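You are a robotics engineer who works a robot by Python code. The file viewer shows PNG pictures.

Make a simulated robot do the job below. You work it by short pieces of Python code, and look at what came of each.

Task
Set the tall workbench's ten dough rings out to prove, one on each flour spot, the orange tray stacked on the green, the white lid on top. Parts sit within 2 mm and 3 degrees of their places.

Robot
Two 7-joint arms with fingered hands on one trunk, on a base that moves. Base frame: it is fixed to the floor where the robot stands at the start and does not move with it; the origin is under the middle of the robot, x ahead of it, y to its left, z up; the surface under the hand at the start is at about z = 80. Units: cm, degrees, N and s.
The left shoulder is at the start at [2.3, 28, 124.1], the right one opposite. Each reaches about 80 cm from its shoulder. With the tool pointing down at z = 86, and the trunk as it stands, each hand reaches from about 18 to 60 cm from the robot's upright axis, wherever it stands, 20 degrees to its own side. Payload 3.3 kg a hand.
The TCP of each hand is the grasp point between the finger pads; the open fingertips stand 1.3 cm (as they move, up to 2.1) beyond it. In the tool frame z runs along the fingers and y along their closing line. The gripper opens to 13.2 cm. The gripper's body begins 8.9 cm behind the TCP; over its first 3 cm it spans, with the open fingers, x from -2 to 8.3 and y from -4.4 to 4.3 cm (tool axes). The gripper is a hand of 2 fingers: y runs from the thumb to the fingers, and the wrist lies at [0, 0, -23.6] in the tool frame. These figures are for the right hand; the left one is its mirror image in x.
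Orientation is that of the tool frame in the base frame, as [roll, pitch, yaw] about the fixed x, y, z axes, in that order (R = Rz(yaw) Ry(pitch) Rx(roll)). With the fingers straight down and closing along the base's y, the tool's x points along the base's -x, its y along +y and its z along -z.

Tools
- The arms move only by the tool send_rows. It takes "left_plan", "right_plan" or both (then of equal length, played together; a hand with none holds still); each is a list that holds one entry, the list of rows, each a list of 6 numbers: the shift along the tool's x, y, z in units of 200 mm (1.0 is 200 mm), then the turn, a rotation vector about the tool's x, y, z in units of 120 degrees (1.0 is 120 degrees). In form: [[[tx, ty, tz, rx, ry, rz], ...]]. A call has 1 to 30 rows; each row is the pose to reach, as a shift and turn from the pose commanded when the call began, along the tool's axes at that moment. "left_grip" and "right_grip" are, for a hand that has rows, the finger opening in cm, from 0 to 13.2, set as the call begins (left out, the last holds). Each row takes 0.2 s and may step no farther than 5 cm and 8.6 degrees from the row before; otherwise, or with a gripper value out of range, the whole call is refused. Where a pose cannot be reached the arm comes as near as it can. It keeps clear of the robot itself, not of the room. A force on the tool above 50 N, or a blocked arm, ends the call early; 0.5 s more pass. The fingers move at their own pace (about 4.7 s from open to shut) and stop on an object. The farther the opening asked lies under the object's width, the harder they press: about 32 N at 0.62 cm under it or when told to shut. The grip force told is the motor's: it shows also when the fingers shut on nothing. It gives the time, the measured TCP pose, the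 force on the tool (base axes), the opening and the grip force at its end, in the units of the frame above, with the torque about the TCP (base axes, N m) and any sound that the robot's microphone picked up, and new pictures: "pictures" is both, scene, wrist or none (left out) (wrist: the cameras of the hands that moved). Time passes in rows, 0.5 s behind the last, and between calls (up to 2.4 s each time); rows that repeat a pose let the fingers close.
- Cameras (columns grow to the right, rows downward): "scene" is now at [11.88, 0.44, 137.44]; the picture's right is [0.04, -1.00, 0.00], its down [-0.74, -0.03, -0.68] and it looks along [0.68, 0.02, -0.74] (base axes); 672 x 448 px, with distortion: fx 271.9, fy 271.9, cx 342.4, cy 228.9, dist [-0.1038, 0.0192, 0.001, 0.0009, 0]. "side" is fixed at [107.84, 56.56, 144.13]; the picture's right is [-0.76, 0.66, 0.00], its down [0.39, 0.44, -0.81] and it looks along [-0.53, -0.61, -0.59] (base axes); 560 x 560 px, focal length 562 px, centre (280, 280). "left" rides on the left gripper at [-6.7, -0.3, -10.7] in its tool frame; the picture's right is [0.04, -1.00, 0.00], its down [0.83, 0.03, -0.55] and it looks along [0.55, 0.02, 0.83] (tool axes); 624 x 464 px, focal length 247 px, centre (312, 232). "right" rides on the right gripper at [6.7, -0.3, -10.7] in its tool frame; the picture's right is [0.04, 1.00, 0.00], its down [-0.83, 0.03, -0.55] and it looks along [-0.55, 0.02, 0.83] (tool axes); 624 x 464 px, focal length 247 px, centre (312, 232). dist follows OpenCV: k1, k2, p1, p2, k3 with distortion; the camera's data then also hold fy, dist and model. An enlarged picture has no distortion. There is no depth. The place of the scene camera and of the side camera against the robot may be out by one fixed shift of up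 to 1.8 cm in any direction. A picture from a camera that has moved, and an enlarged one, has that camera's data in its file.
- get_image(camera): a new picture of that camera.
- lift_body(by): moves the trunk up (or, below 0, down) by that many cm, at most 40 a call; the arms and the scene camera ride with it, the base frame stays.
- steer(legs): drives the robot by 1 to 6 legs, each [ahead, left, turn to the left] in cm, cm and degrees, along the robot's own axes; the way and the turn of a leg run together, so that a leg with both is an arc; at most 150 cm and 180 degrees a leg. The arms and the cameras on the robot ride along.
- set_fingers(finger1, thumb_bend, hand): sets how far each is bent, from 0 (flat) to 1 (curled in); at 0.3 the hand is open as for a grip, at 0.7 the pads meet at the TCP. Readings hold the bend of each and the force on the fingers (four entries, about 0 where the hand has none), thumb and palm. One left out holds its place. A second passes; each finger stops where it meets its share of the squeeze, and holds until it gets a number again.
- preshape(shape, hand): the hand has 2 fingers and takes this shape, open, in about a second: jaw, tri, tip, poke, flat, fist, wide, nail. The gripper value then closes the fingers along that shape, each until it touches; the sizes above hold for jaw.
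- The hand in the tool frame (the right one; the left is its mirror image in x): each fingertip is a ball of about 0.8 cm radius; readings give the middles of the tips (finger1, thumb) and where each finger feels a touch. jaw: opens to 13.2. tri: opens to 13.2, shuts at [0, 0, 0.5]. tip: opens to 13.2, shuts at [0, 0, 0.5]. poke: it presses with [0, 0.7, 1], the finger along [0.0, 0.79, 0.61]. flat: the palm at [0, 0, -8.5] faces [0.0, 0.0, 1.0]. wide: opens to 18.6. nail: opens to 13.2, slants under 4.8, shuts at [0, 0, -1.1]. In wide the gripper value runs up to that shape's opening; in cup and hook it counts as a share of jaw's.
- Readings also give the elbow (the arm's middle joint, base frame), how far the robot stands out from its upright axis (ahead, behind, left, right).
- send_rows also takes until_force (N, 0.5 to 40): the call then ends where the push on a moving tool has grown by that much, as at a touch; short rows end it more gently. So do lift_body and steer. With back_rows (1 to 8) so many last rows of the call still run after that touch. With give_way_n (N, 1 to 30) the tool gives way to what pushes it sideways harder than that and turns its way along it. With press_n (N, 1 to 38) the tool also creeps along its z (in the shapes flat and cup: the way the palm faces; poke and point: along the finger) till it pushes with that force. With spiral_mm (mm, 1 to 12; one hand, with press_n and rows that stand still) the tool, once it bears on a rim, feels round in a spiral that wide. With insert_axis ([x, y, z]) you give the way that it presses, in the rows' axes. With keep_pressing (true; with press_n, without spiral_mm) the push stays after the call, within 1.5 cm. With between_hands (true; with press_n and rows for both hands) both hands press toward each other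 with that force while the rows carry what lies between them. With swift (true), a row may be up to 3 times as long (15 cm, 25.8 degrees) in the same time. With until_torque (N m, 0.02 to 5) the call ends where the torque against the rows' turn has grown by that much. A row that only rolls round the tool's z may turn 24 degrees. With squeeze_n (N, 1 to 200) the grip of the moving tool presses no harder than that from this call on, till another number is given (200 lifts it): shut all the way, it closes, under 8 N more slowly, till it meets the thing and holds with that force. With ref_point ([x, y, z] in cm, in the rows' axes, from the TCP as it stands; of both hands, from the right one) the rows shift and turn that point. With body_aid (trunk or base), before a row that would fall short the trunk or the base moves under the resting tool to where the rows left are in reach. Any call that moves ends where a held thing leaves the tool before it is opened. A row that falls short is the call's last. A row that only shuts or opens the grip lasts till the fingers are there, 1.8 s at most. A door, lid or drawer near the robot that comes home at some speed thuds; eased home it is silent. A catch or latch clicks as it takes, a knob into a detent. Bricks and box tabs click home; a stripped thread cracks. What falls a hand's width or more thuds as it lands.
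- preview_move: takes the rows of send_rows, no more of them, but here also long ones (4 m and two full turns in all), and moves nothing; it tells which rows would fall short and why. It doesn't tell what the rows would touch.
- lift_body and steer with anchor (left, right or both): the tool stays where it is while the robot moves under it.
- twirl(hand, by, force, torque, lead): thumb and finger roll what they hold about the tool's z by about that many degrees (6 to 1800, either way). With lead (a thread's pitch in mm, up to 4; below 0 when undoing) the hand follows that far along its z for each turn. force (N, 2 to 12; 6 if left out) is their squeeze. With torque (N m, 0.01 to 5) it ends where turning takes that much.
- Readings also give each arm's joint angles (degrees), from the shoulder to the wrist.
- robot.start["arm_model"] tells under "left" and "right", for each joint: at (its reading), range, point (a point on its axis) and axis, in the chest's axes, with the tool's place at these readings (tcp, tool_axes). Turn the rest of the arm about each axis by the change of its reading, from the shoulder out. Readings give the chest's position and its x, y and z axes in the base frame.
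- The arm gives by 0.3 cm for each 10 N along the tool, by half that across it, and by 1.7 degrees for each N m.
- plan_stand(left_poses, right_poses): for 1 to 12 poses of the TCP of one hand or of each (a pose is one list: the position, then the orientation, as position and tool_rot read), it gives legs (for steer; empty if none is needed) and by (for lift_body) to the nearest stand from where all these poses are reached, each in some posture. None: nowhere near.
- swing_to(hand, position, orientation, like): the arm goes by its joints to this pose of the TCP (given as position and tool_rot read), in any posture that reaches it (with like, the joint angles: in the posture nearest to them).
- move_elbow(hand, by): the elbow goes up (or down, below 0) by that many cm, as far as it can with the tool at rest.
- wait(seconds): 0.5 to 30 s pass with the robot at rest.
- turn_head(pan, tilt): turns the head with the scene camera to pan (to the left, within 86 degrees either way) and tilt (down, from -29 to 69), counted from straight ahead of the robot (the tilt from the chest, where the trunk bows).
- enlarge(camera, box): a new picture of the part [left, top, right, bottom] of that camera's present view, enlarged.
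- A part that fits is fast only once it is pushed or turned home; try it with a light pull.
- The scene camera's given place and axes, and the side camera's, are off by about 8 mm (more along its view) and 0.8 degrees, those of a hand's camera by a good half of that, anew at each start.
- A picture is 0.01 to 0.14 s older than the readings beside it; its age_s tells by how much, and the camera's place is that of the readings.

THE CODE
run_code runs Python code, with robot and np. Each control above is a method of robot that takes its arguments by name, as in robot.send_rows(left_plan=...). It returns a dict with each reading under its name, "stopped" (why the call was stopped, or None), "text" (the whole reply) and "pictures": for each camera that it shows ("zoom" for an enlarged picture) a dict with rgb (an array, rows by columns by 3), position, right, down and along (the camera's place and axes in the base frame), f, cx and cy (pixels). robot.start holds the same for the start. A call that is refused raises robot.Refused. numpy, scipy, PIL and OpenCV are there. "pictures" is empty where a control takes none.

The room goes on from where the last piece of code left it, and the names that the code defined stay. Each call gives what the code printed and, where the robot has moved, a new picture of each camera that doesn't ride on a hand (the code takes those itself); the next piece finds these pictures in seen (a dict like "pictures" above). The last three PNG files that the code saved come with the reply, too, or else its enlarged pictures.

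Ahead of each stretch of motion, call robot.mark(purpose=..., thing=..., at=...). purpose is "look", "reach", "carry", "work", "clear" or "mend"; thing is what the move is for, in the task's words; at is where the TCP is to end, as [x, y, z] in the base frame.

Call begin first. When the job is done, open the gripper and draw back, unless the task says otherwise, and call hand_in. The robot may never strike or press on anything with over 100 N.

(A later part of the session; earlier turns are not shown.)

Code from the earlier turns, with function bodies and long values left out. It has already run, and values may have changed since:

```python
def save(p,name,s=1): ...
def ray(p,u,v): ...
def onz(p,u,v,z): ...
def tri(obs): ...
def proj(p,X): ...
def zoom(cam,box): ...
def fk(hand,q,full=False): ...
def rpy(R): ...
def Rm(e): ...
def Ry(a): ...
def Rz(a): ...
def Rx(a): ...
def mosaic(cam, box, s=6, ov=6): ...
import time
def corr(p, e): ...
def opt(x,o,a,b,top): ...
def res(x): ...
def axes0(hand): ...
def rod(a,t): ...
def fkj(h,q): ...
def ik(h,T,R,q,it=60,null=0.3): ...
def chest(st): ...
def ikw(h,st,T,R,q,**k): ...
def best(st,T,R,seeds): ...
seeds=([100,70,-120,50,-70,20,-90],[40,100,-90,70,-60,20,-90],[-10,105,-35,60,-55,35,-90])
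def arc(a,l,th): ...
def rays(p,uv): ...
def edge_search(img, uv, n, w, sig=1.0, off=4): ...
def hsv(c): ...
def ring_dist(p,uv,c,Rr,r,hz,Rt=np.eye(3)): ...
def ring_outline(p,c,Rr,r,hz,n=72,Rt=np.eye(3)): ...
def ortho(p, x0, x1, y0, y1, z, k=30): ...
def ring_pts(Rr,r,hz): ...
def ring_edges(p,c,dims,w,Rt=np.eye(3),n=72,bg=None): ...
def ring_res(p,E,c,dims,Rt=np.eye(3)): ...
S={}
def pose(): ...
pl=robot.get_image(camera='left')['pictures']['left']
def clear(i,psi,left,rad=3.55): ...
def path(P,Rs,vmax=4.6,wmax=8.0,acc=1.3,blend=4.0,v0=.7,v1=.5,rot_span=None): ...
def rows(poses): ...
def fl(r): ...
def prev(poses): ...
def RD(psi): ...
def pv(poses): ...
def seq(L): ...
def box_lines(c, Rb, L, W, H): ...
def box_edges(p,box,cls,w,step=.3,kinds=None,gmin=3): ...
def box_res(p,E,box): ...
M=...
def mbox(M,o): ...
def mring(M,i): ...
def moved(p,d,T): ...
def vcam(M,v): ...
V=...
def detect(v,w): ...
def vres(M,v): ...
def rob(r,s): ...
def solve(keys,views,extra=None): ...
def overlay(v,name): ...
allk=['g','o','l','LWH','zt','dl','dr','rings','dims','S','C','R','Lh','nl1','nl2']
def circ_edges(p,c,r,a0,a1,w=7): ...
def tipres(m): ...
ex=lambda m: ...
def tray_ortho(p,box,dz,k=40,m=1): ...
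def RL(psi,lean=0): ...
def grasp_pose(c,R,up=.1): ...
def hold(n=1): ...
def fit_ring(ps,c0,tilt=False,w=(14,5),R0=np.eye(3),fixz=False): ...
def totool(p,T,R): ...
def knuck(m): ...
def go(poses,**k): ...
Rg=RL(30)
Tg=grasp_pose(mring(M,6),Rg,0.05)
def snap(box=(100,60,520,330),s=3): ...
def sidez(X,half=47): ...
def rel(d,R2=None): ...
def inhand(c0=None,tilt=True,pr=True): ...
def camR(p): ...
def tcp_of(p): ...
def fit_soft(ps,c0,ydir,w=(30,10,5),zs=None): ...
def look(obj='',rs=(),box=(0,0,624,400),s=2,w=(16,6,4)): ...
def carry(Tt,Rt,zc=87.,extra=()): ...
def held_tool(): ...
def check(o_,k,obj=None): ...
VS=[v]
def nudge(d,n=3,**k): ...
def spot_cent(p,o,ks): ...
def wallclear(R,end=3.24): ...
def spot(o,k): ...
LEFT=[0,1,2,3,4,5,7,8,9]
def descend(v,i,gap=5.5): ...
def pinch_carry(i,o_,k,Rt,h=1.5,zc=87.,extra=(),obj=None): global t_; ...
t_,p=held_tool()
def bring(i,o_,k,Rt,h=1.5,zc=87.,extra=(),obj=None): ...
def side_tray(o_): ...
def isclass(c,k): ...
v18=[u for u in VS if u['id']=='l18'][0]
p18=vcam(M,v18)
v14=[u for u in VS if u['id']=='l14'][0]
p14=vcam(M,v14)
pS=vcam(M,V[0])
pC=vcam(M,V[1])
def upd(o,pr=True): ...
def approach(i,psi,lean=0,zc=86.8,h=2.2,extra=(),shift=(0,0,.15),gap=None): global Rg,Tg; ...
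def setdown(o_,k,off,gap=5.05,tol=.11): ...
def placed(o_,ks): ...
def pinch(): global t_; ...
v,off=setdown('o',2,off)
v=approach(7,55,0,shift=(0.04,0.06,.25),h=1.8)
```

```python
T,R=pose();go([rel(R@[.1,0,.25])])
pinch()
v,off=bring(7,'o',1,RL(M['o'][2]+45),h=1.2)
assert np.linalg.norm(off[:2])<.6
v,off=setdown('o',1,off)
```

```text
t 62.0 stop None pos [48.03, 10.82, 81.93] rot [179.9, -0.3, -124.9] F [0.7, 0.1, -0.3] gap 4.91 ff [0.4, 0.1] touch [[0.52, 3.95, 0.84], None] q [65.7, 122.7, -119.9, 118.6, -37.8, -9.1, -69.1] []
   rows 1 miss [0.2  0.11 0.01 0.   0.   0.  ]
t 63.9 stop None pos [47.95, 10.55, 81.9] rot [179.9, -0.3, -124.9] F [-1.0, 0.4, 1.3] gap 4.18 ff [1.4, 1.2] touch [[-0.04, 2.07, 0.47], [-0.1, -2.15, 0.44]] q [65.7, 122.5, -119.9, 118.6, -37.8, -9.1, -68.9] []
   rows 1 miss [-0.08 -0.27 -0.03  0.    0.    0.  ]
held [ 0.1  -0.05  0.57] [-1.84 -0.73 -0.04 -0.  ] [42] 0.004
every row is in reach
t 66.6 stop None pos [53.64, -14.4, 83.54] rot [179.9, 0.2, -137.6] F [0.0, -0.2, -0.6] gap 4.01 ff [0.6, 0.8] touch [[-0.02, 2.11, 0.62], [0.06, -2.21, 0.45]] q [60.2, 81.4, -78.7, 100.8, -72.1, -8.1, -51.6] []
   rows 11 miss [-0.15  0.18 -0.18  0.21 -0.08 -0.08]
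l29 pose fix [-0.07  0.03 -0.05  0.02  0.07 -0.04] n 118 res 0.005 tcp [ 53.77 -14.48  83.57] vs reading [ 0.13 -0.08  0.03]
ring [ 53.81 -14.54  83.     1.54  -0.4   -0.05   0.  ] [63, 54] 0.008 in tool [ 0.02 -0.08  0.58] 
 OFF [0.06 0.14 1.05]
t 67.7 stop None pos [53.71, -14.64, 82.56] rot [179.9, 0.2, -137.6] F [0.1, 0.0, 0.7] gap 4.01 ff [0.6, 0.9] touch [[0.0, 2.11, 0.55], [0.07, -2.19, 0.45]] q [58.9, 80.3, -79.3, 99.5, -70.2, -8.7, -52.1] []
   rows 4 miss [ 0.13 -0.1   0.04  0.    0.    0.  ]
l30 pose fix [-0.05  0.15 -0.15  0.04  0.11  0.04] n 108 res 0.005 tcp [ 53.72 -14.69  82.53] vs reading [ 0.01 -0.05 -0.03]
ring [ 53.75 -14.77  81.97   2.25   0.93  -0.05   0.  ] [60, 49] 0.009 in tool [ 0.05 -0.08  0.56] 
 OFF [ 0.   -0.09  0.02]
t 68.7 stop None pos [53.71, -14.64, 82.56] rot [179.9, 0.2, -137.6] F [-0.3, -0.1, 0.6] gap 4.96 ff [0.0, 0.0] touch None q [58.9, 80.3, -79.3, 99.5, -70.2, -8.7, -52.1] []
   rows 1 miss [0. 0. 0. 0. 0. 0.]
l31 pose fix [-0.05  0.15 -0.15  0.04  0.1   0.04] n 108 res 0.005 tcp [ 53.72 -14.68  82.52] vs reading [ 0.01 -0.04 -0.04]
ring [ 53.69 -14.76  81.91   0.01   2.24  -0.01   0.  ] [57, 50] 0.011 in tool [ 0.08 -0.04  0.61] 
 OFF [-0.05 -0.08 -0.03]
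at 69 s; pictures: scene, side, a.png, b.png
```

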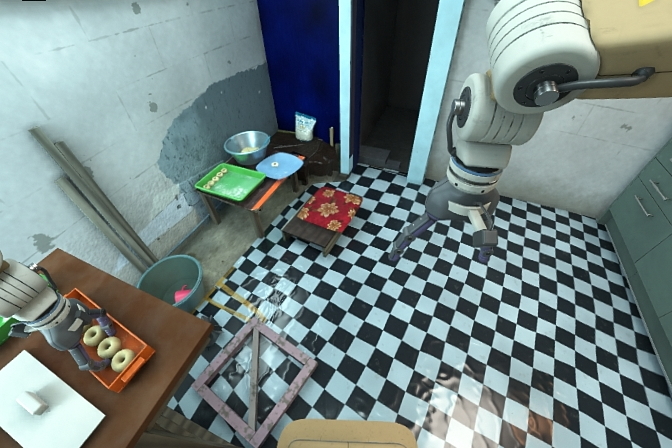

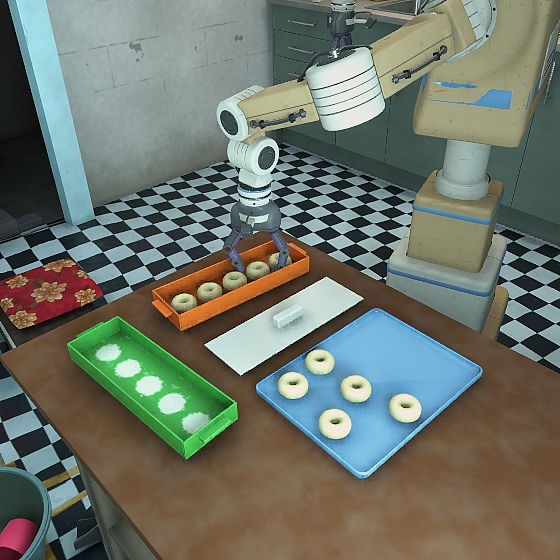

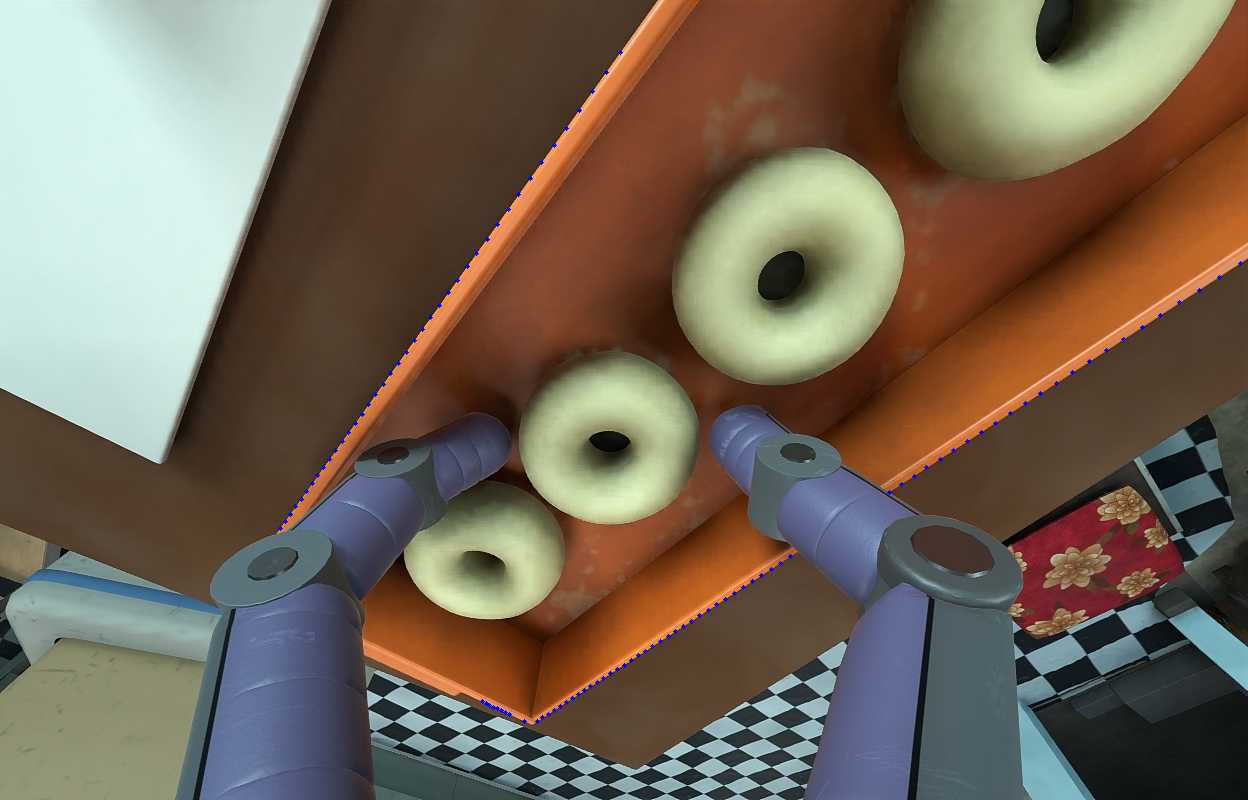

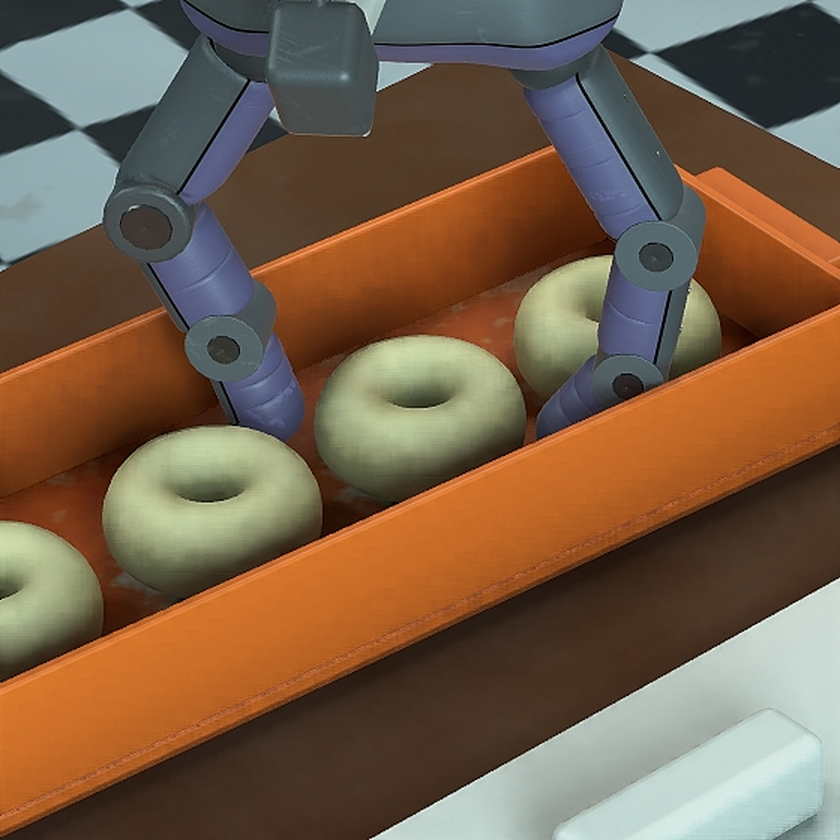

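```python
plc=corr(pl,M['Lh']);Rb=Rz(-68.4);cb=np.array([-4.5,-8.05,0])
for uv in [(464,215),(465,270),(467,330),(468,185),(485,168),(560,160),(668,195)]:
    print([Rb.T@(onz(plc,uv[0]/1.5,uv[1]/1.5,z)-cb) for z in (10,17.5)])
for uv in [(420,208),(414,212),(398,290),(372,400),(500,40)]: print(onz(plc,uv[0]/1.5,uv[1]/1.5,0),onz(plc,uv[0]/1.5,uv[1]/1.5,5))
a=M['g'][2]
t2={'r0':((68.6,12,87),RL(50)),'r1':((69.2,21.4,87),RL(20)),'r2':((62,11,87),RL(70)),'r3':((62,18.7,87),RL(60)),'r4':((59.5,26,87),RL(80)),'r4l':((59.5,26,82),RL(80)),
 'g0a':((86,-13.7,82.5),RL(a-39.5,11)),'g0b':((86,-13.7,82.5),RL(a-140.5,-11)),'g1':((85.4,-8.2,82.5),RL(51)),'g2h':((84.8,-2.8,91),RL(96)),'g4':((83.5,8.1,82.5),RL(a+39.5,-11)),'o2':((59.2,-15,89),RL(0)),'lid':((58.4,-.6,82.6),RL(0)),'lidh':((62,-.7,89),RL(0))}
print(list(t2))
for st in [(cx,cy,-87.2,l) for cx in (4.5,6) for cy in (-2,2,6) for l in (-8,-11)]:
    print(st,[(lambda b:None if b is None else (round(b[1]),round(b[0][3])))(best(st,T,R,seeds)) for k,(T,R) in t2.items()])
```

```text
[array([14.8 , 24.92, 10.  ]), array([16.66, 24.74, 17.5 ])]
[array([-0.86, 25.27, 10.  ]), array([ 2.15, 25.06, 17.5 ])]
[array([-21.37,  25.42,  10.  ]), array([-16.87,  25.2 ,  17.5 ])]
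[array([22.28, 23.58, 10.  ]), array([23.61, 23.5 , 17.5 ])]
[array([26.13, 19.15, 10.  ]), array([27.17, 19.39, 17.5 ])]
[array([27.31,  0.42, 10.  ]), array([28.27,  2.02, 17.5 ])]
[array([ 18.09, -28.64,  10.  ]), array([ 19.72, -24.93,  17.5 ])]
[36.24 -7.76  0.  ] [36.02 -9.07  5.  ]
[37.6  -6.07  0.  ] [37.32 -7.46  5.  ]
[36.11 20.02  0.  ] [35.9  17.48  5.  ]
[34.54 71.08  0.  ] [34.39 66.29  5.  ]
[ 28.66 -50.92   0.  ] [ 28.77 -50.32   5.  ]
['r0', 'r1', 'r2', 'r3', 'r4', 'r4l', 'g0a', 'g0b', 'g1', 'g2h', 'g4', 'o2', 'lid', 'lidh']
(4.5, -2, -87.2, -8) [(11, 103), (9, 88), (15, 120), (9, 110), None, None, None, (43, 56), (31, 42), (37, 46), (14, 16), (16, 128), (11, 133), (5, 127)]
(4.5, -2, -87.2, -11) [(7, 104), (7, 89), (12, 120), (7, 110), None, None, None, (39, 52), (40, 43), (34, 46), (30, 32), (16, 128), (7, 135), (2, 127)]
(4.5, 2, -87.2, -8) [(10, 106), (12, 94), (9, 124), (14, 115), (3, 109), (3, 106), None, (32, 52), (14, 41), (37, 45), (30, 32), (21, 123), (11, 133), (11, 127)]
(4.5, 2, -87.2, -11) [(5, 107), (10, 95), (3, 125), (13, 116), (3, 110), (3, 108), None, (39, 47), (26, 43), (34, 45), (32, 34), (21, 123), (9, 135), (8, 127)]
(4.5, 6, -87.2, -8) [(10, 108), (13, 100), (4, 126), (14, 120), (7, 116), (6, 113), None, (12, 47), None, (36, 44), (27, 35), (27, 117), (13, 131), (16, 126)]
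(4.5, 6, -87.2, -11) [(6, 108), (9, 101), None, (12, 121), (7, 117), (6, 115), None, (23, 49), (18, 25), (33, 43), (35, 37), (23, 117), (11, 133), (13, 126)]
(6, -2, -87.2, -8) [(12, 107), (8, 92), (16, 123), (7, 113), None, None, (6, 8), (40, 63), (45, 47), (33, 55), (35, 39), (13, 131), (8, 136), (4, 131)]
(6, -2, -87.2, -11) [(8, 108), (7, 93), (14, 123), (7, 113), None, None, (26, 34), (39, 60), (42, 49), (30, 55), (37, 39), (12, 132), (6, 138), (1, 131)]
(6, 2, -87.2, -8) [(9, 111), (12, 98), (10, 127), (12, 118), (2, 112), (2, 109), None, (41, 59), (27, 48), (34, 54), (38, 40), (18, 126), (8, 136), (10, 131)]
(6, 2, -87.2, -11) [(4, 111), (10, 99), (5, 128), (11, 119), (1, 113), (2, 111), None, (38, 61), (36, 48), (31, 53), (39, 41), (17, 127), (5, 139), (7, 131)]
(6, 6, -87.2, -8) [(8, 113), (13, 104), (4, 130), (16, 123), (5, 119), (4, 116), None, (23, 54), (11, 45), (35, 51), (41, 43), (24, 120), (9, 135), (14, 130)]
(6, 6, -87.2, -11) [(4, 112), (10, 104), None, (14, 124), (5, 120), (5, 118), None, (33, 56), (21, 46), (31, 50), (41, 43), (23, 120), (7, 137), (12, 130)]
at 69 s; pictures: none, as the robot has not moved
```

```python
def show(st,T,R):
    out=[]
    for q0 in seeds+([75,70,-95,60,-70,5,-90],):
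        q,e,m,P=ikw('left',st,T,R,q0)
        q[6]=(q[6]+180)%360-180
        if e<.1 and not any(np.abs(q-o[0])[:6].max()<10 for o in out):out.append((q,m,P[3]))
    return ' | '.join(f'{o[0].round().astype(int)} m{o[1]:.0f}' for o in out)
t3=dict(t2);t3.update(r0=((68.6,12,87),RL(130,-11)),r1=((69.2,21.4,87),RL(0,-11)),r1v=((69.2,21.4,87),RL(20)),r2=((62,11,87),RL(70)),r3=((62,18.7,87),RL(50)),r3b=((62,18.7,87),RL(130,-11)),r0b=((68.6,12,87),RL(-45,-11)),g0c=((86,-13.7,82.5),RL(a-38,6)))
for st in [(5,0,-87.2,-9),(6,-1.5,-87.2,-10)]:
    print(st)
    for k,(T,R) in t3.items():print(k,show(st,T,R))
```

```text
(5, 0, -87.2, -9)
r0 [ 32 134 -99 100 -40  31  10] m13
r1 [  28  138 -138  104   15   19 -120] m9
r2 [   4  138 -118  123   17   16  -39] m9 | [  -9  133 -120  123   32   15  -36] m14
r3 [  14  134 -137  114   23   22  -68] m10
r4 [  34  146 -145  107    5   27  -54] m1
r4l [  47  146 -145  104   -6   21  -58] m1
g0a 
g0b [  96   87 -111   31  -71   16  170] m13 | [  -7  101  -38   51  -44   33 -160] m40 | [ -15  106  -46   57  -26   37 -145] m41
g1 [  74   74 -147    7  -56   69  -81] m0 | [-35 105 -40  45 -24  55 -50] m31
g2h [ 137   94  -42    4  -72  -94 -107] m2 | [ -1 113 -64  50 -43  57 -25] m34
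g4 [  30   88 -118   17  -41   76    5] m15 | [  7  97 -97  35 -22  68  23] m33 | [ -4  92 -82  26 -36  71  10] m24
o2 [ 19 124 -42 127 -56  14 -69] m17
lid [ 43 134 -92 135 -41  -2 -93] m9 | [ 31 133 -90 135 -29  -1 -92] m9
lidh [ 49 141 -78 129 -57  14 -97] m6
r1v [  38  140 -127   93  -12   35 -108] m7 | [  32  137 -132   93    1   35 -102] m10
r3b [  12  135 -123  112    2   26   15] m12
r0b [  20  138 -127  111   18   20 -157] m9 | [   7  130 -131  110   37   18 -151] m16
g0c 
(6, -1.5, -87.2, -10)
r0 [  31  137 -102  102  -37   31    9] m10
r1 [  29  141 -141  104   16   21 -123] m6
r2 [  -4  135 -124  124   30   17  -41] m12 | [ -14  130 -126  124   42   16  -38] m17
r3 [  16  137 -141  114   22   23  -71] m6
r4 
r4l 
g0a [  66   75 -143    4  -28   84  -51] m2 | [-50 100 -29  32   2  70 -25] m16
g0b [ 75  95 -84  44 -73  10 174] m11 | [  13  104  -57   60  -44   30 -159] m40 | [  -2  109  -58   64  -25   35 -145] m38 | [  42   98  -64   50  -64   19 -177] m20
g1 [  83   76 -145    9  -69   61  -95] m2 | [-16 104 -47  48 -40  50 -64] m43
g2h [ 115   95  -15    3  -81  -99 -101] m1 | [  7 116 -70  56 -44  55 -26] m31
g4 [  19   99 -101   36  -39   65    7] m34 | [ -6  90 -78  18 -53  73  -7] m16
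o2 [ 25 126 -44 131 -57  15 -68] m13
lid [ 40 138 -93 138 -37  -1 -95] m6 | [ 26 137 -93 138 -23  -1 -95] m6
lidh [ 52 144 -78 131 -60  15 -99] m3
r1v [  36  141 -131   93   -6   36 -107] m6
r3b [   8  134 -128  113   10   26   14] m13
r0b [  16  137 -132  111   27   21 -157] m10 | [   9  132 -135  110   38   19 -154] m12
g0c [-43 105 -36  40  -7  63 -28] m23
at 69 s; pictures: none, as the robot has not moved
```

```python
v=approach(4,72,0,shift=(0,0,.12));placed('o',range(5))
t=descend(v,4)
```

```text
every row is in reach
t 72.0 stop None pos [59.43, 25.99, 84.33] rot [-179.8, 0.2, -107.9] F [1.1, -0.3, -0.1] gap 4.95 ff [0.0, 0.0] touch None q [66.8, 119.6, -126.2, 72.0, -35.8, 26.4, -77.5] []
   rows 14 miss [-0.04 -0.03  0.14  0.13 -0.25  0.1 ]
l32 pose fix [-0.04 -0.1   0.04 -0.01  0.06  0.05] n 102 res 0.011 tcp [59.49 25.81 84.26] vs reading [ 0.06 -0.18 -0.07]
o 0 [0.05 0.04] [51] 0.012
o 1 [-0.07 -0.08] [51] 0.008
o 2 [-0.04 -0.04] [50] 0.007
o 3 [ 0.07 -0.04] [53] 0.009
o 4 [0.08 0.04] [43] 0.008
t 73.2 stop None pos [59.49, 26.15, 81.94] rot [-179.9, 0.2, -107.8] F [0.3, -0.2, 0.2] gap 5.35 ff [0.1, 0.0] touch None q [72.6, 117.2, -134.3, 68.7, -32.6, 26.4, -76.8] []
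   rows 4 miss [ 0.07 -0.04 -0.12  0.03  0.1   0.1 ]
ring in tool [-0.01 -0.08  0.51] [72] 0.007
at 73 s; pictures: scene, side, a.png, b.png
```

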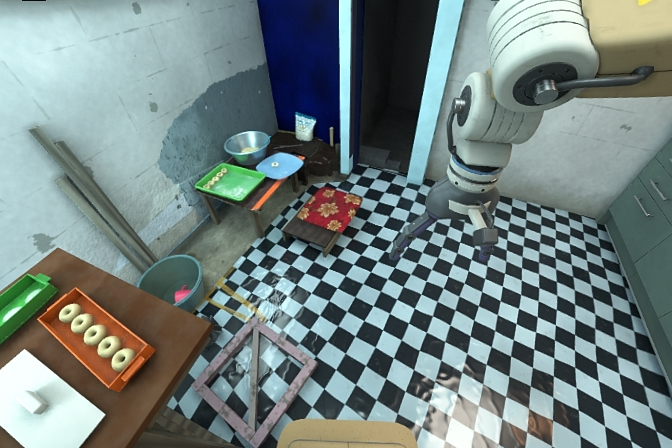

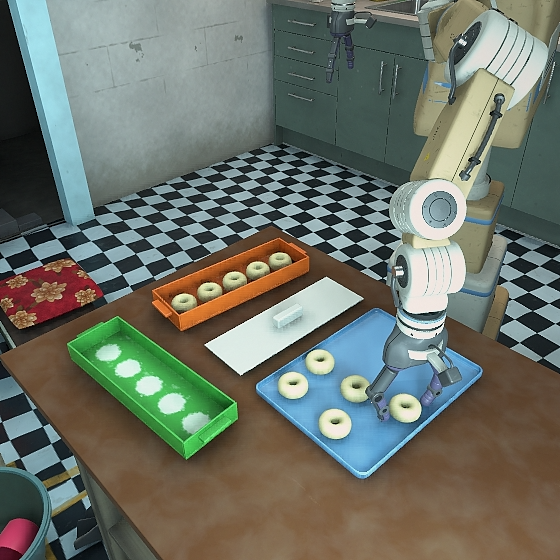

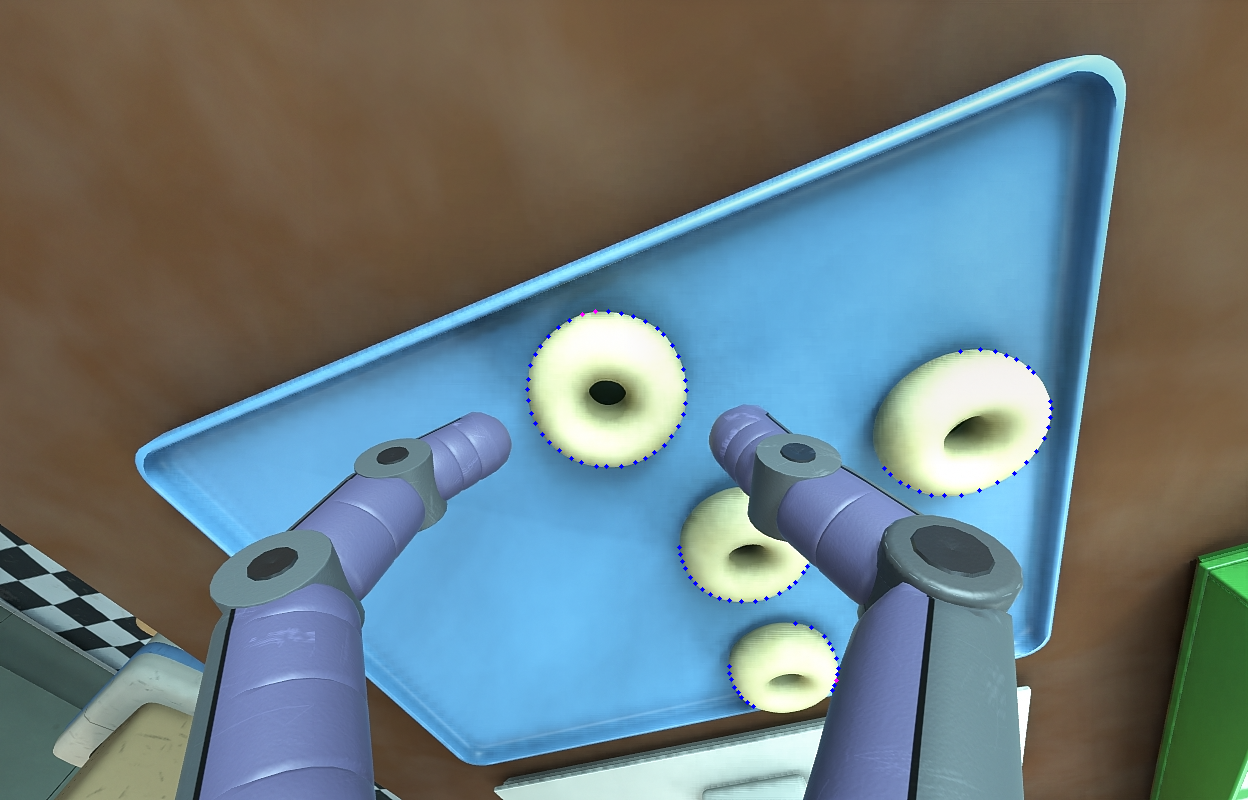

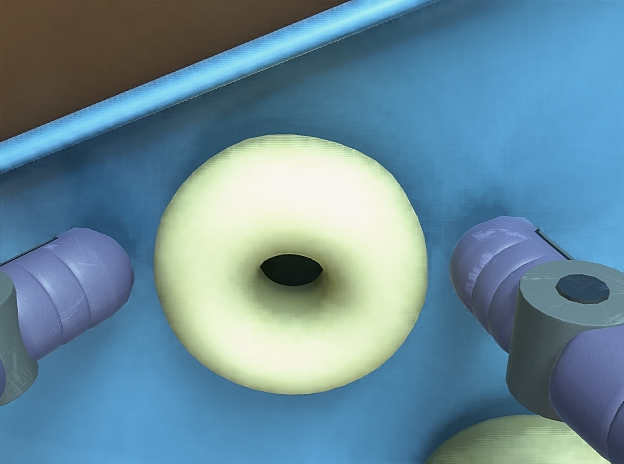

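```python
go(hold(1),left_grip=4.03,squeeze_n=2);t_,p=held_tool();ff=S['left_finger forces'];assert min(ff[0],ff[4])>.5
LEFT.remove(4)
robot.mark(purpose='carry',thing='dough ring',at=(spot('g',3)+[0,0,.5]).round(1).tolist())
T,R=pose();p_=path([T,T+[0,0,5.5]],[R,R],vmax=2.5,v0=.5);print(pv(p_));go(p_)
o=upd(robot.steer(legs=[[-3.83,11.2,-20.3]]));print(o['robot x, y, heading'],o['stands out'],o['chest position']);t_,p=held_tool()
```

```text
t 74.0 stop None pos [59.48, 26.18, 81.96] rot [-179.9, 0.2, -107.8] F [-0.2, -0.1, 0.5] gap 4.16 ff [1.6, 1.7] touch [[0.15, 2.21, 0.51], [-0.1, -2.24, 0.49]] q [72.5, 117.2, -134.2, 68.7, -32.5, 26.3, -76.8] []
   rows 1 miss [-0.01  0.03  0.02  0.    0.    0.  ]
held [ 0.01 -0.09  0.51] [ 0.48  0.73 -0.02  0.  ] [72] 0.007
every row is in reach
t 75.2 stop None pos [59.39, 26.2, 87.43] rot [-179.7, 0.1, -107.9] F [0.2, 0.2, -0.5] gap 4.14 ff [1.2, 1.2] touch [[0.06, 2.16, 0.48], [-0.12, -2.24, 0.41]] q [61.3, 123.3, -117.9, 75.0, -40.2, 27.1, -79.1] []
   rows 4 miss [-0.09  0.02 -0.03 -0.16 -0.16 -0.1 ]
t 77.3 stop None pos [77.68, 7.66, 87.44] rot [-179.9, 0.2, -128.3] F [0.2, -0.4, 0.4] gap 4.13 ff [1.1, 1.1] touch [[0.14, 2.06, 0.47], [-0.2, -2.16, 0.43]] q [61.4, 123.2, -118.0, 74.7, -40.1, 27.4, -79.2] []
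[6.09, -2.28, -88.8] [42.6, 30.9, 79.0, 37.6] [6.04, -2.85, 123.91]
held [ 0.04 -0.1   0.54] [ 3.46  2.19 -0.06  0.  ] [43] 0.005
at 77 s; pictures: scene, side, 361_zoom.png, 365_zoom.png
```

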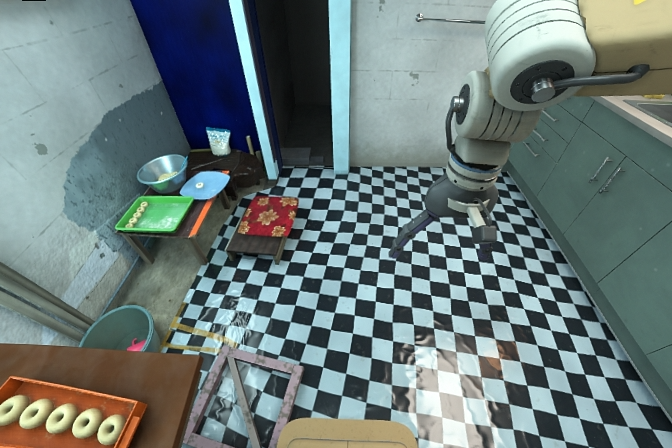

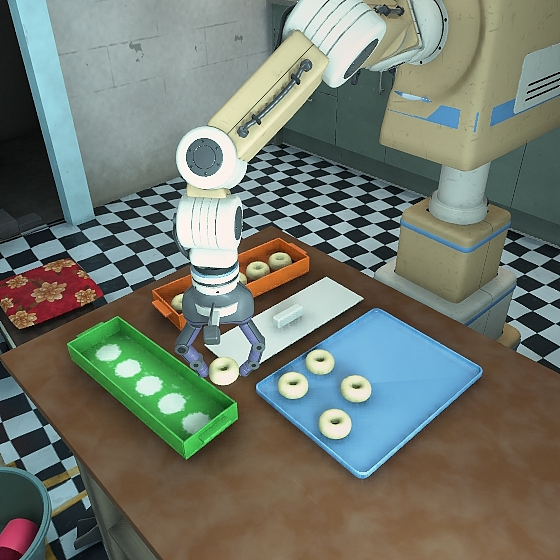

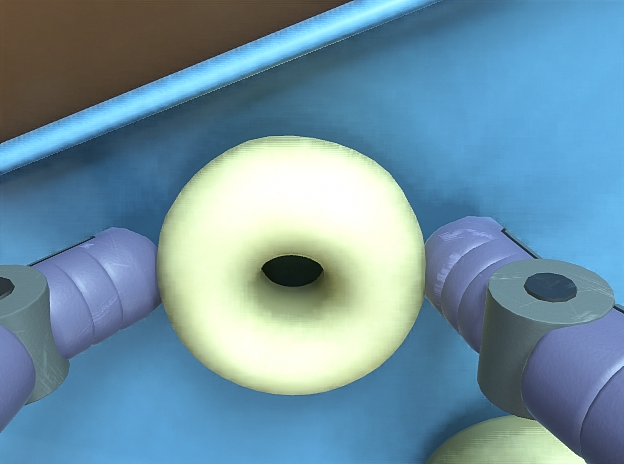

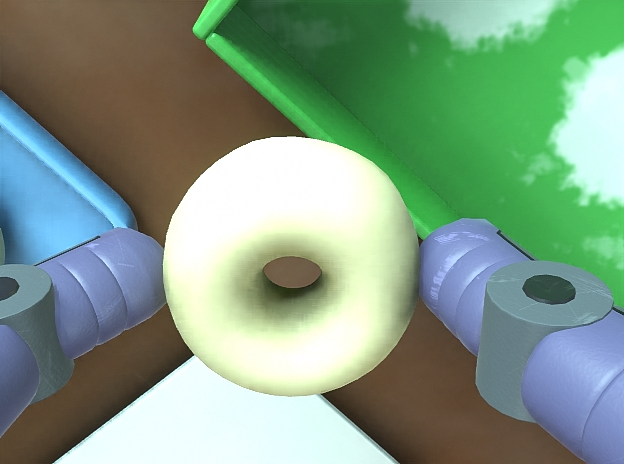

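```python
o=upd(robot.lift_body(by=-9.5,anchor='left'));print(o['chest position'],o['left_elbow'])
t_,p=held_tool()
v=look('gol',[0,2,3]);VS.append(v);overlay(v,'a.png');print(spot_cent(vcam(M,v),'g',[2,3,4]))
a=M['g'][2]
def P(xy,z,psi,lean=0): return (np.array([xy[0],xy[1],z],float),RL(psi,lean))
def cyc(xy,psi,lean=0,z=82.4): return [P(xy,86.8,psi,lean),P(xy,z,psi,lean),P(xy,86.8,psi,lean)]
base=cyc(spot('g',3),a-45)
print(pv(base))
print('g0a',pv(base+cyc(mring(M,1),20,9,82)+cyc(spot('g',0),a-39,9)))
print('g0c',pv(base+cyc(mring(M,1),20,5,82)+cyc(spot('g',0),a-38,5)))
print('g0v',pv(base+cyc(mring(M,1),20,0,82)+cyc(spot('g',0),a-37,0)))
print('g0b',pv(base+cyc(mring(M,1),0,-11,82)+cyc(spot('g',0),a-140.5,-11)))
print('g4',pv(base+cyc(mring(M,0),130,-11,82)+cyc(spot('g',4),a+39.5,-11)))
print('g1,g2',pv(base+cyc(mring(M,3),55,0,82)+cyc(spot('g',1),a-45)+cyc(mring(M,2),70,0,82)+cyc(spot('g',2),a-45)))
print('tray',pv(base+[P(M['o'],89,0),P(M['o'],83,0),P(M['o'],89,0),P(M['g'],89,a),P(M['g'],86.5,a),P(M['g'],91,a),P([70,-1],91,40),P(M['l'],86,0),P(M['l'],82.5,0),P(M['l'],88,0),P([68,-1],92,30),P(M['g'],92,a),P(M['g'],89,a)]))
```

```text
t 79.4 stop None pos [77.78, 7.64, 87.61] rot [-179.9, 0.2, -128.3] F [-0.2, -1.1, -0.4] gap 4.13 ff [1.1, 1.1] touch [[0.15, 2.08, 0.56], [-0.2, -2.2, 0.39]] q [48.1, 132.2, -101.4, 79.1, -47.2, 35.5, -81.4] []
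[5.93, -3.35, 114.53] [56.64, 8.77, 126.48]
held [ 0.05 -0.1   0.54] [ 3.48  2.07 -0.06  0.  ] [48] 0.005
l33 pose fix [-0.11 -0.12 -0.11 -0.01  0.04  0.03] n 465 res 0.011 tcp [77.59  7.58 87.48] vs reading [-0.19 -0.06 -0.13]
[[ 0.03 -0.03  2.01]
 [-0.    0.    1.98]
 [ 0.   -0.02  1.91]]
every row is in reach
g0a every row is in reach
g0c every row is in reach
g0v every row is in reach
g0b every row is in reach
g4 every row is in reach
g1,g2 every row is in reach
tray every row is in reach
at 79 s; pictures: scene, side, a.png
```

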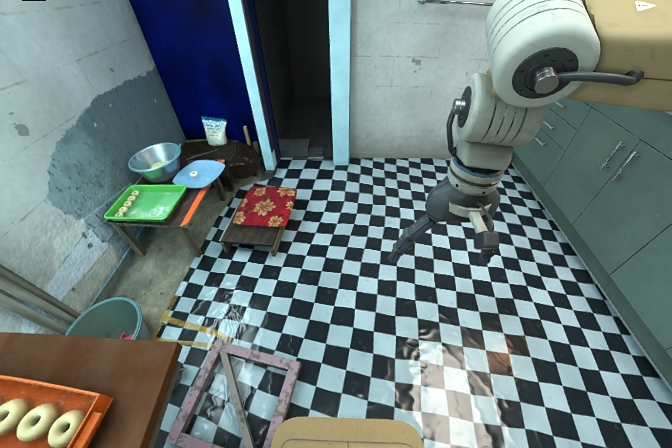

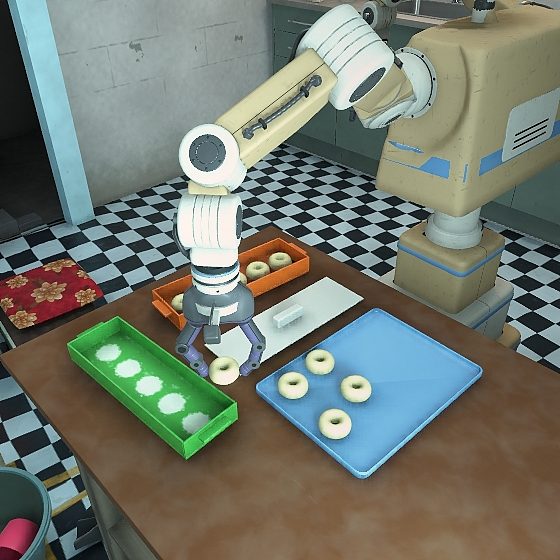

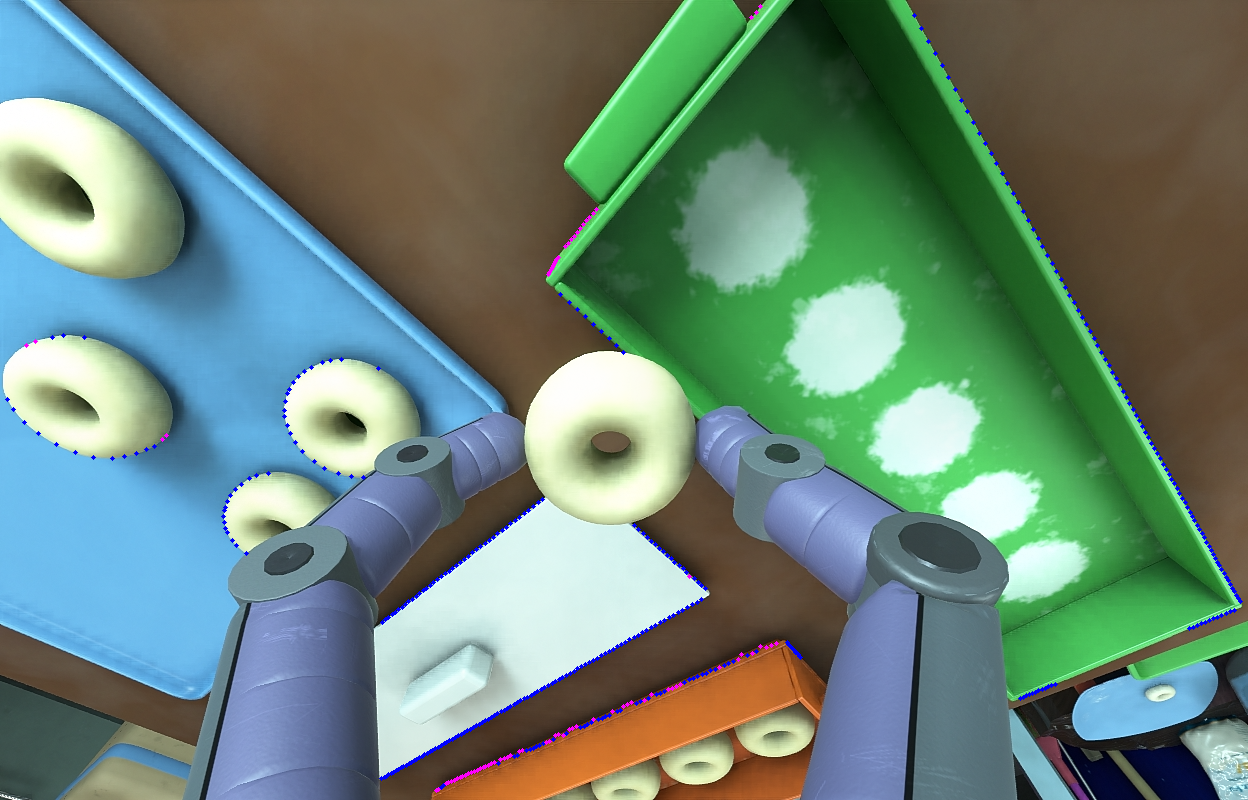

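```python
use=[u for u in VS if u['id'] in ('l11','l14','l15','l19','l25','l32','l33')]
old={k:M[k].copy() for k in M};t0=time.time()
s=solve(allk+['tr']+['n'+u['id'] for u in use],V+use,ex);print(time.time()-t0)
for k in ['g','o','l','LWH','zt','dl','dr','dims','S','Lh']:print(k,M[k],M[k]-old[k])
for u in V+use:print(u['id'],np.median(np.abs(vres(M,u))).round(3),M.get('n'+u['id']))
print(spot_cent(vcam(M,v),'g',[2,3,4]),spot_cent(vcam(M,V[0]),'g',range(4)))
a=M['g'][2];T,R=pose();Rt=RL(a-45);Tt=spot('g',3)-Rt@t_
p_=path([T,[Tt[0],Tt[1],87],Tt+[0,0,1.2]],[R,Rt],blend=[(3,1.6)],v0=.5,v1=.3,acc=1.1);r=pv(p_);assert r.startswith('every')
robot.mark(purpose='carry',thing='dough ring',at=Tt.round(1).tolist());go(p_)
v,off=check('g',3);VS.append(v)
```

```text
11.765875816345215
g [84.81 -2.77 96.47] [ 0.05  0.02 -0.06]
o [ 59.24 -14.95  -2.5 ] [-0.   -0.03  0.02]
l [58.42 -0.56  1.2 ] [-0.01 -0.01  0.03]
LWH [29.16  9.59  3.43] [ 0.07  0.02 -0.01]
zt [83.96] [0.02]
dl [-3.1] [-0.02]
dr [-2.62] [-0.04]
dims [1.44 0.89 1.11] [-0.07  0.07  0.05]
S [-0.68  1.34 -0.38  0.91 -0.49  0.43] [ 0.02  0.09 -0.17  0.06 -0.01  0.01]
Lh [ 0.42 -0.06  0.4  -0.05  0.02 -0.43] [-0.02 -0.03  0.03 -0.05 -0.01 -0.04]
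s0 0.009 None
c0 0.008 None
r0 0.005 None
l1 0.007 [-0.03 -0.02  0.02  0.02  0.04 -0.08]
l2 0.017 [-0.01  0.04  0.03  0.02 -0.05  0.02]
l3 0.008 [ 0.01 -0.03  0.02  0.01  0.02  0.04]
l11 0.006 [-0.   -0.03 -0.1   0.   -0.05  0.11]
l14 0.007 [ 0.    0.08  0.07  0.03  0.01 -0.04]
l15 0.004 [ 0.09  0.02 -0.06  0.01 -0.01 -0.06]
l19 0.002 [ 0.03  0.02  0.03  0.01 -0.02  0.01]
l25 0.002 [-0.01  0.08 -0.04  0.01  0.07 -0.01]
l32 0.009 [-0.03 -0.06  0.06 -0.02  0.03  0.03]
l33 0.006 [-0.04 -0.1  -0.05 -0.02 -0.01  0.  ]
[[ 0.02 -0.03  2.01]
 [-0.01  0.01  1.98]
 [ 0.   -0.    1.91]] [[ 0.08 -0.05  1.99]
 [ 0.02 -0.05  2.  ]
 [ 0.02 -0.04  2.02]
 [-0.01  0.    2.  ]]
t 81.5 stop None pos [84.06, 2.94, 83.52] rot [-179.9, 0.2, -128.3] F [0.2, 0.3, -1.3] gap 4.13 ff [1.1, 1.1] touch [[0.11, 2.07, 0.48], [-0.24, -2.17, 0.42]] q [43.7, 112.1, -103.2, 53.8, -43.6, 45.5, -79.5] []
   rows 6 miss [-0.08  0.18 -0.18  0.09 -0.2   0.23]
l34 pose fix [-0.02 -0.1   0.03 -0.02  0.    0.  ] n 170 res 0.002 tcp [84.05  2.75 83.63] vs reading [-0.01 -0.19  0.11]
ring [84.11  2.67 83.14  2.67 -0.72 -0.06  0.  ] [59, 63] 0.012 in tool [ 0.02 -0.09  0.49] 
 OFF [-0.09  0.01  1.17]
at 82 s; pictures: scene, side, a.png, b.png
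```

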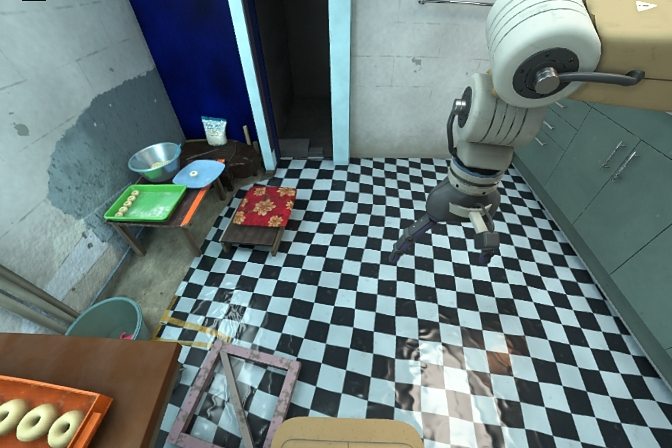

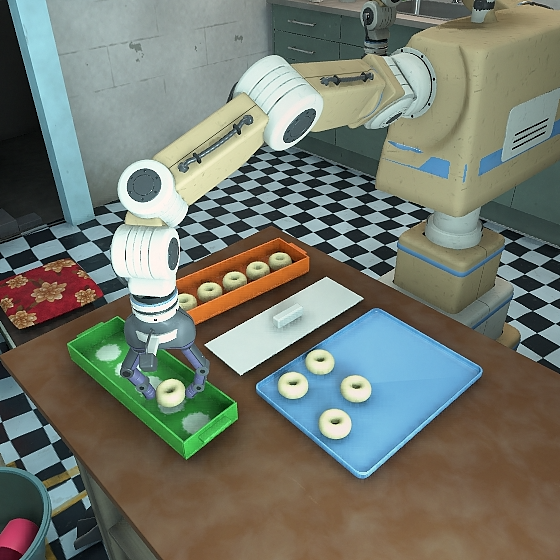

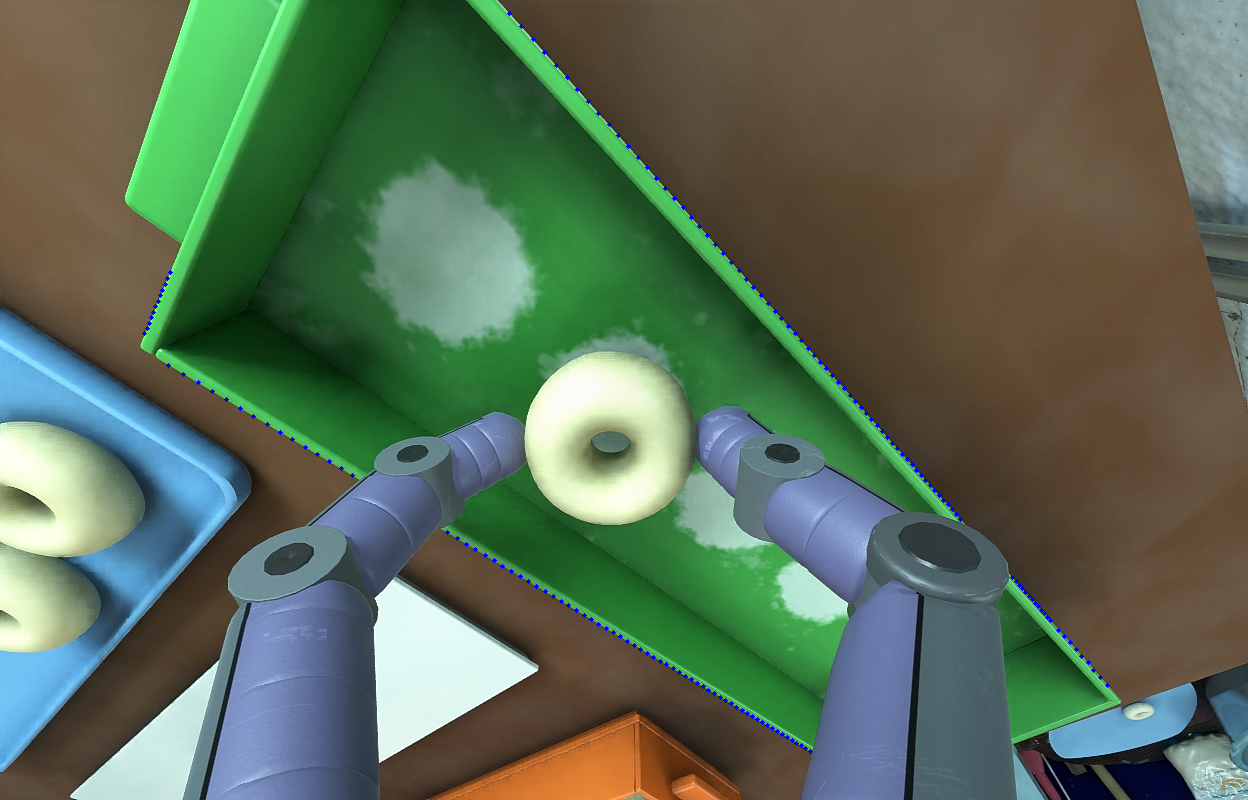

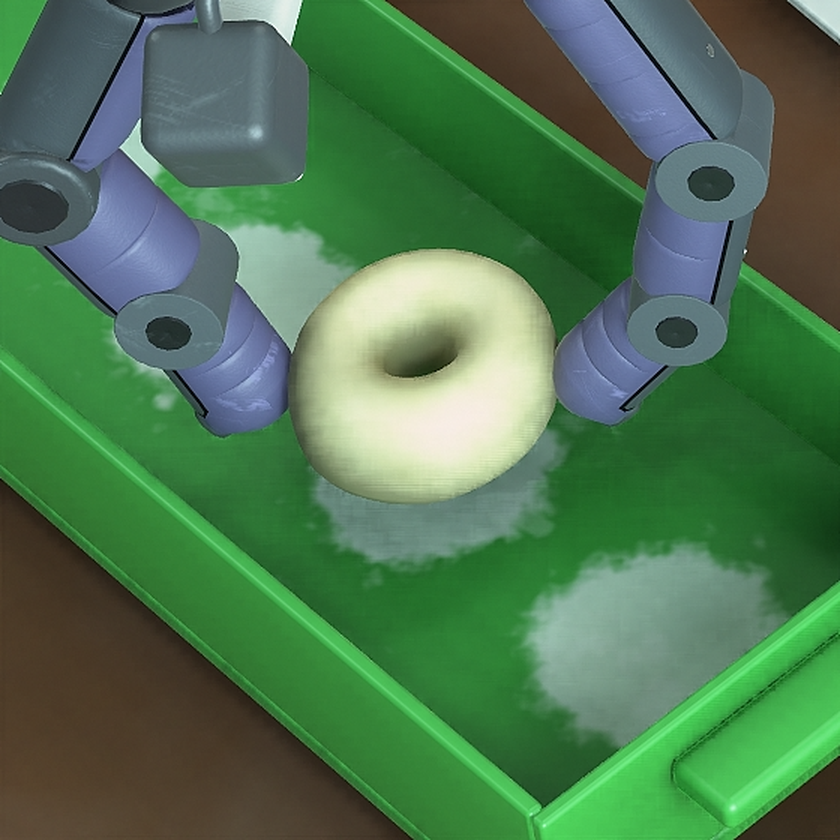

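```python
RH=.92
v,off=setdown('g',3,off+[0,0,.03]);assert np.linalg.norm(off[:2])<.14
v=approach(1,20,9,shift=(0,0,.15));placed('g',[3])
t=descend(v,1)
```

```text
t 82.6 stop None pos [84.25, 2.85, 82.49] rot [-179.9, 0.2, -128.3] F [-1.4, -0.4, 1.5] gap 4.16 ff [2.1, 1.3] touch [[0.14, 2.34, 0.95], [-0.11, -2.25, 0.37]] q [46.0, 110.6, -106.2, 52.8, -42.0, 45.3, -78.7] []
   rows 4 miss [ 0.1  -0.08  0.14  0.    0.    0.  ]
l35 pose fix [ 0.04 -0.09  0.1  -0.04  0.    0.  ] n 161 res 0.004 tcp [84.15  2.73 82.46] vs reading [-0.1  -0.12 -0.03]
ring [84.22  2.66 82.    3.68 -0.62 -0.06  0.  ] [65, 60] 0.013 in tool [ 0.01 -0.1   0.46] 
 OFF [ 0.03 -0.    0.06]
t 83.6 stop None pos [84.25, 2.85, 82.46] rot [-179.9, 0.2, -128.3] F [1.0, -1.2, 0.4] gap 4.96 ff [0.7, 0.0] touch [[0.21, 3.2, 1.38], None] q [46.0, 110.6, -106.2, 52.7, -42.0, 45.3, -78.7] []
   rows 1 miss [ 0.    0.   -0.03  0.    0.    0.  ]
l36 pose fix [ 0.03 -0.09  0.11 -0.03  0.   -0.  ] n 161 res 0.004 tcp [84.14  2.73 82.43] vs reading [-0.11 -0.12 -0.03]
ring [84.23  2.65 81.98 -0.13 -0.05 -0.01  0.  ] [69, 66] 0.007 in tool [ 0.   -0.12  0.45] 
 OFF [ 0.04 -0.01  0.05]
every row is in reach
t 86.0 stop None pos [69.09, 21.51, 84.06] rot [-179.8, -9.1, -160.5] F [0.3, 0.4, 0.2] gap 5.14 ff [0.0, 0.0] touch None q [55.8, 136.7, -135.6, 72.7, -27.6, 50.0, -123.6] []
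   rows 10 miss [-0.11  0.03 -0.13 -0.22  0.03 -0.47]
l37 pose fix [ 0.04 -0.02 -0.09  0.   -0.02 -0.01] n 94 res 0.009 tcp [69.12 21.52 84.15] vs reading [0.03 0.01 0.09]
g 3 [ 0.01 -0.06] [67] 0.013
t 87.0 stop None pos [69.3, 21.52, 81.86] rot [-179.8, -9.1, -160.4] F [-0.2, -0.4, -0.1] gap 5.56 ff [0.0, 0.0] touch None q [59.6, 135.0, -138.4, 70.9, -27.1, 48.4, -123.2] []
   rows 4 miss [ 0.12  0.04 -0.04 -0.    0.    0.1 ]
ring in tool [0.05 0.06 0.65] [46] 0.008
at 87 s; pictures: scene, side, a.png, b.png
```

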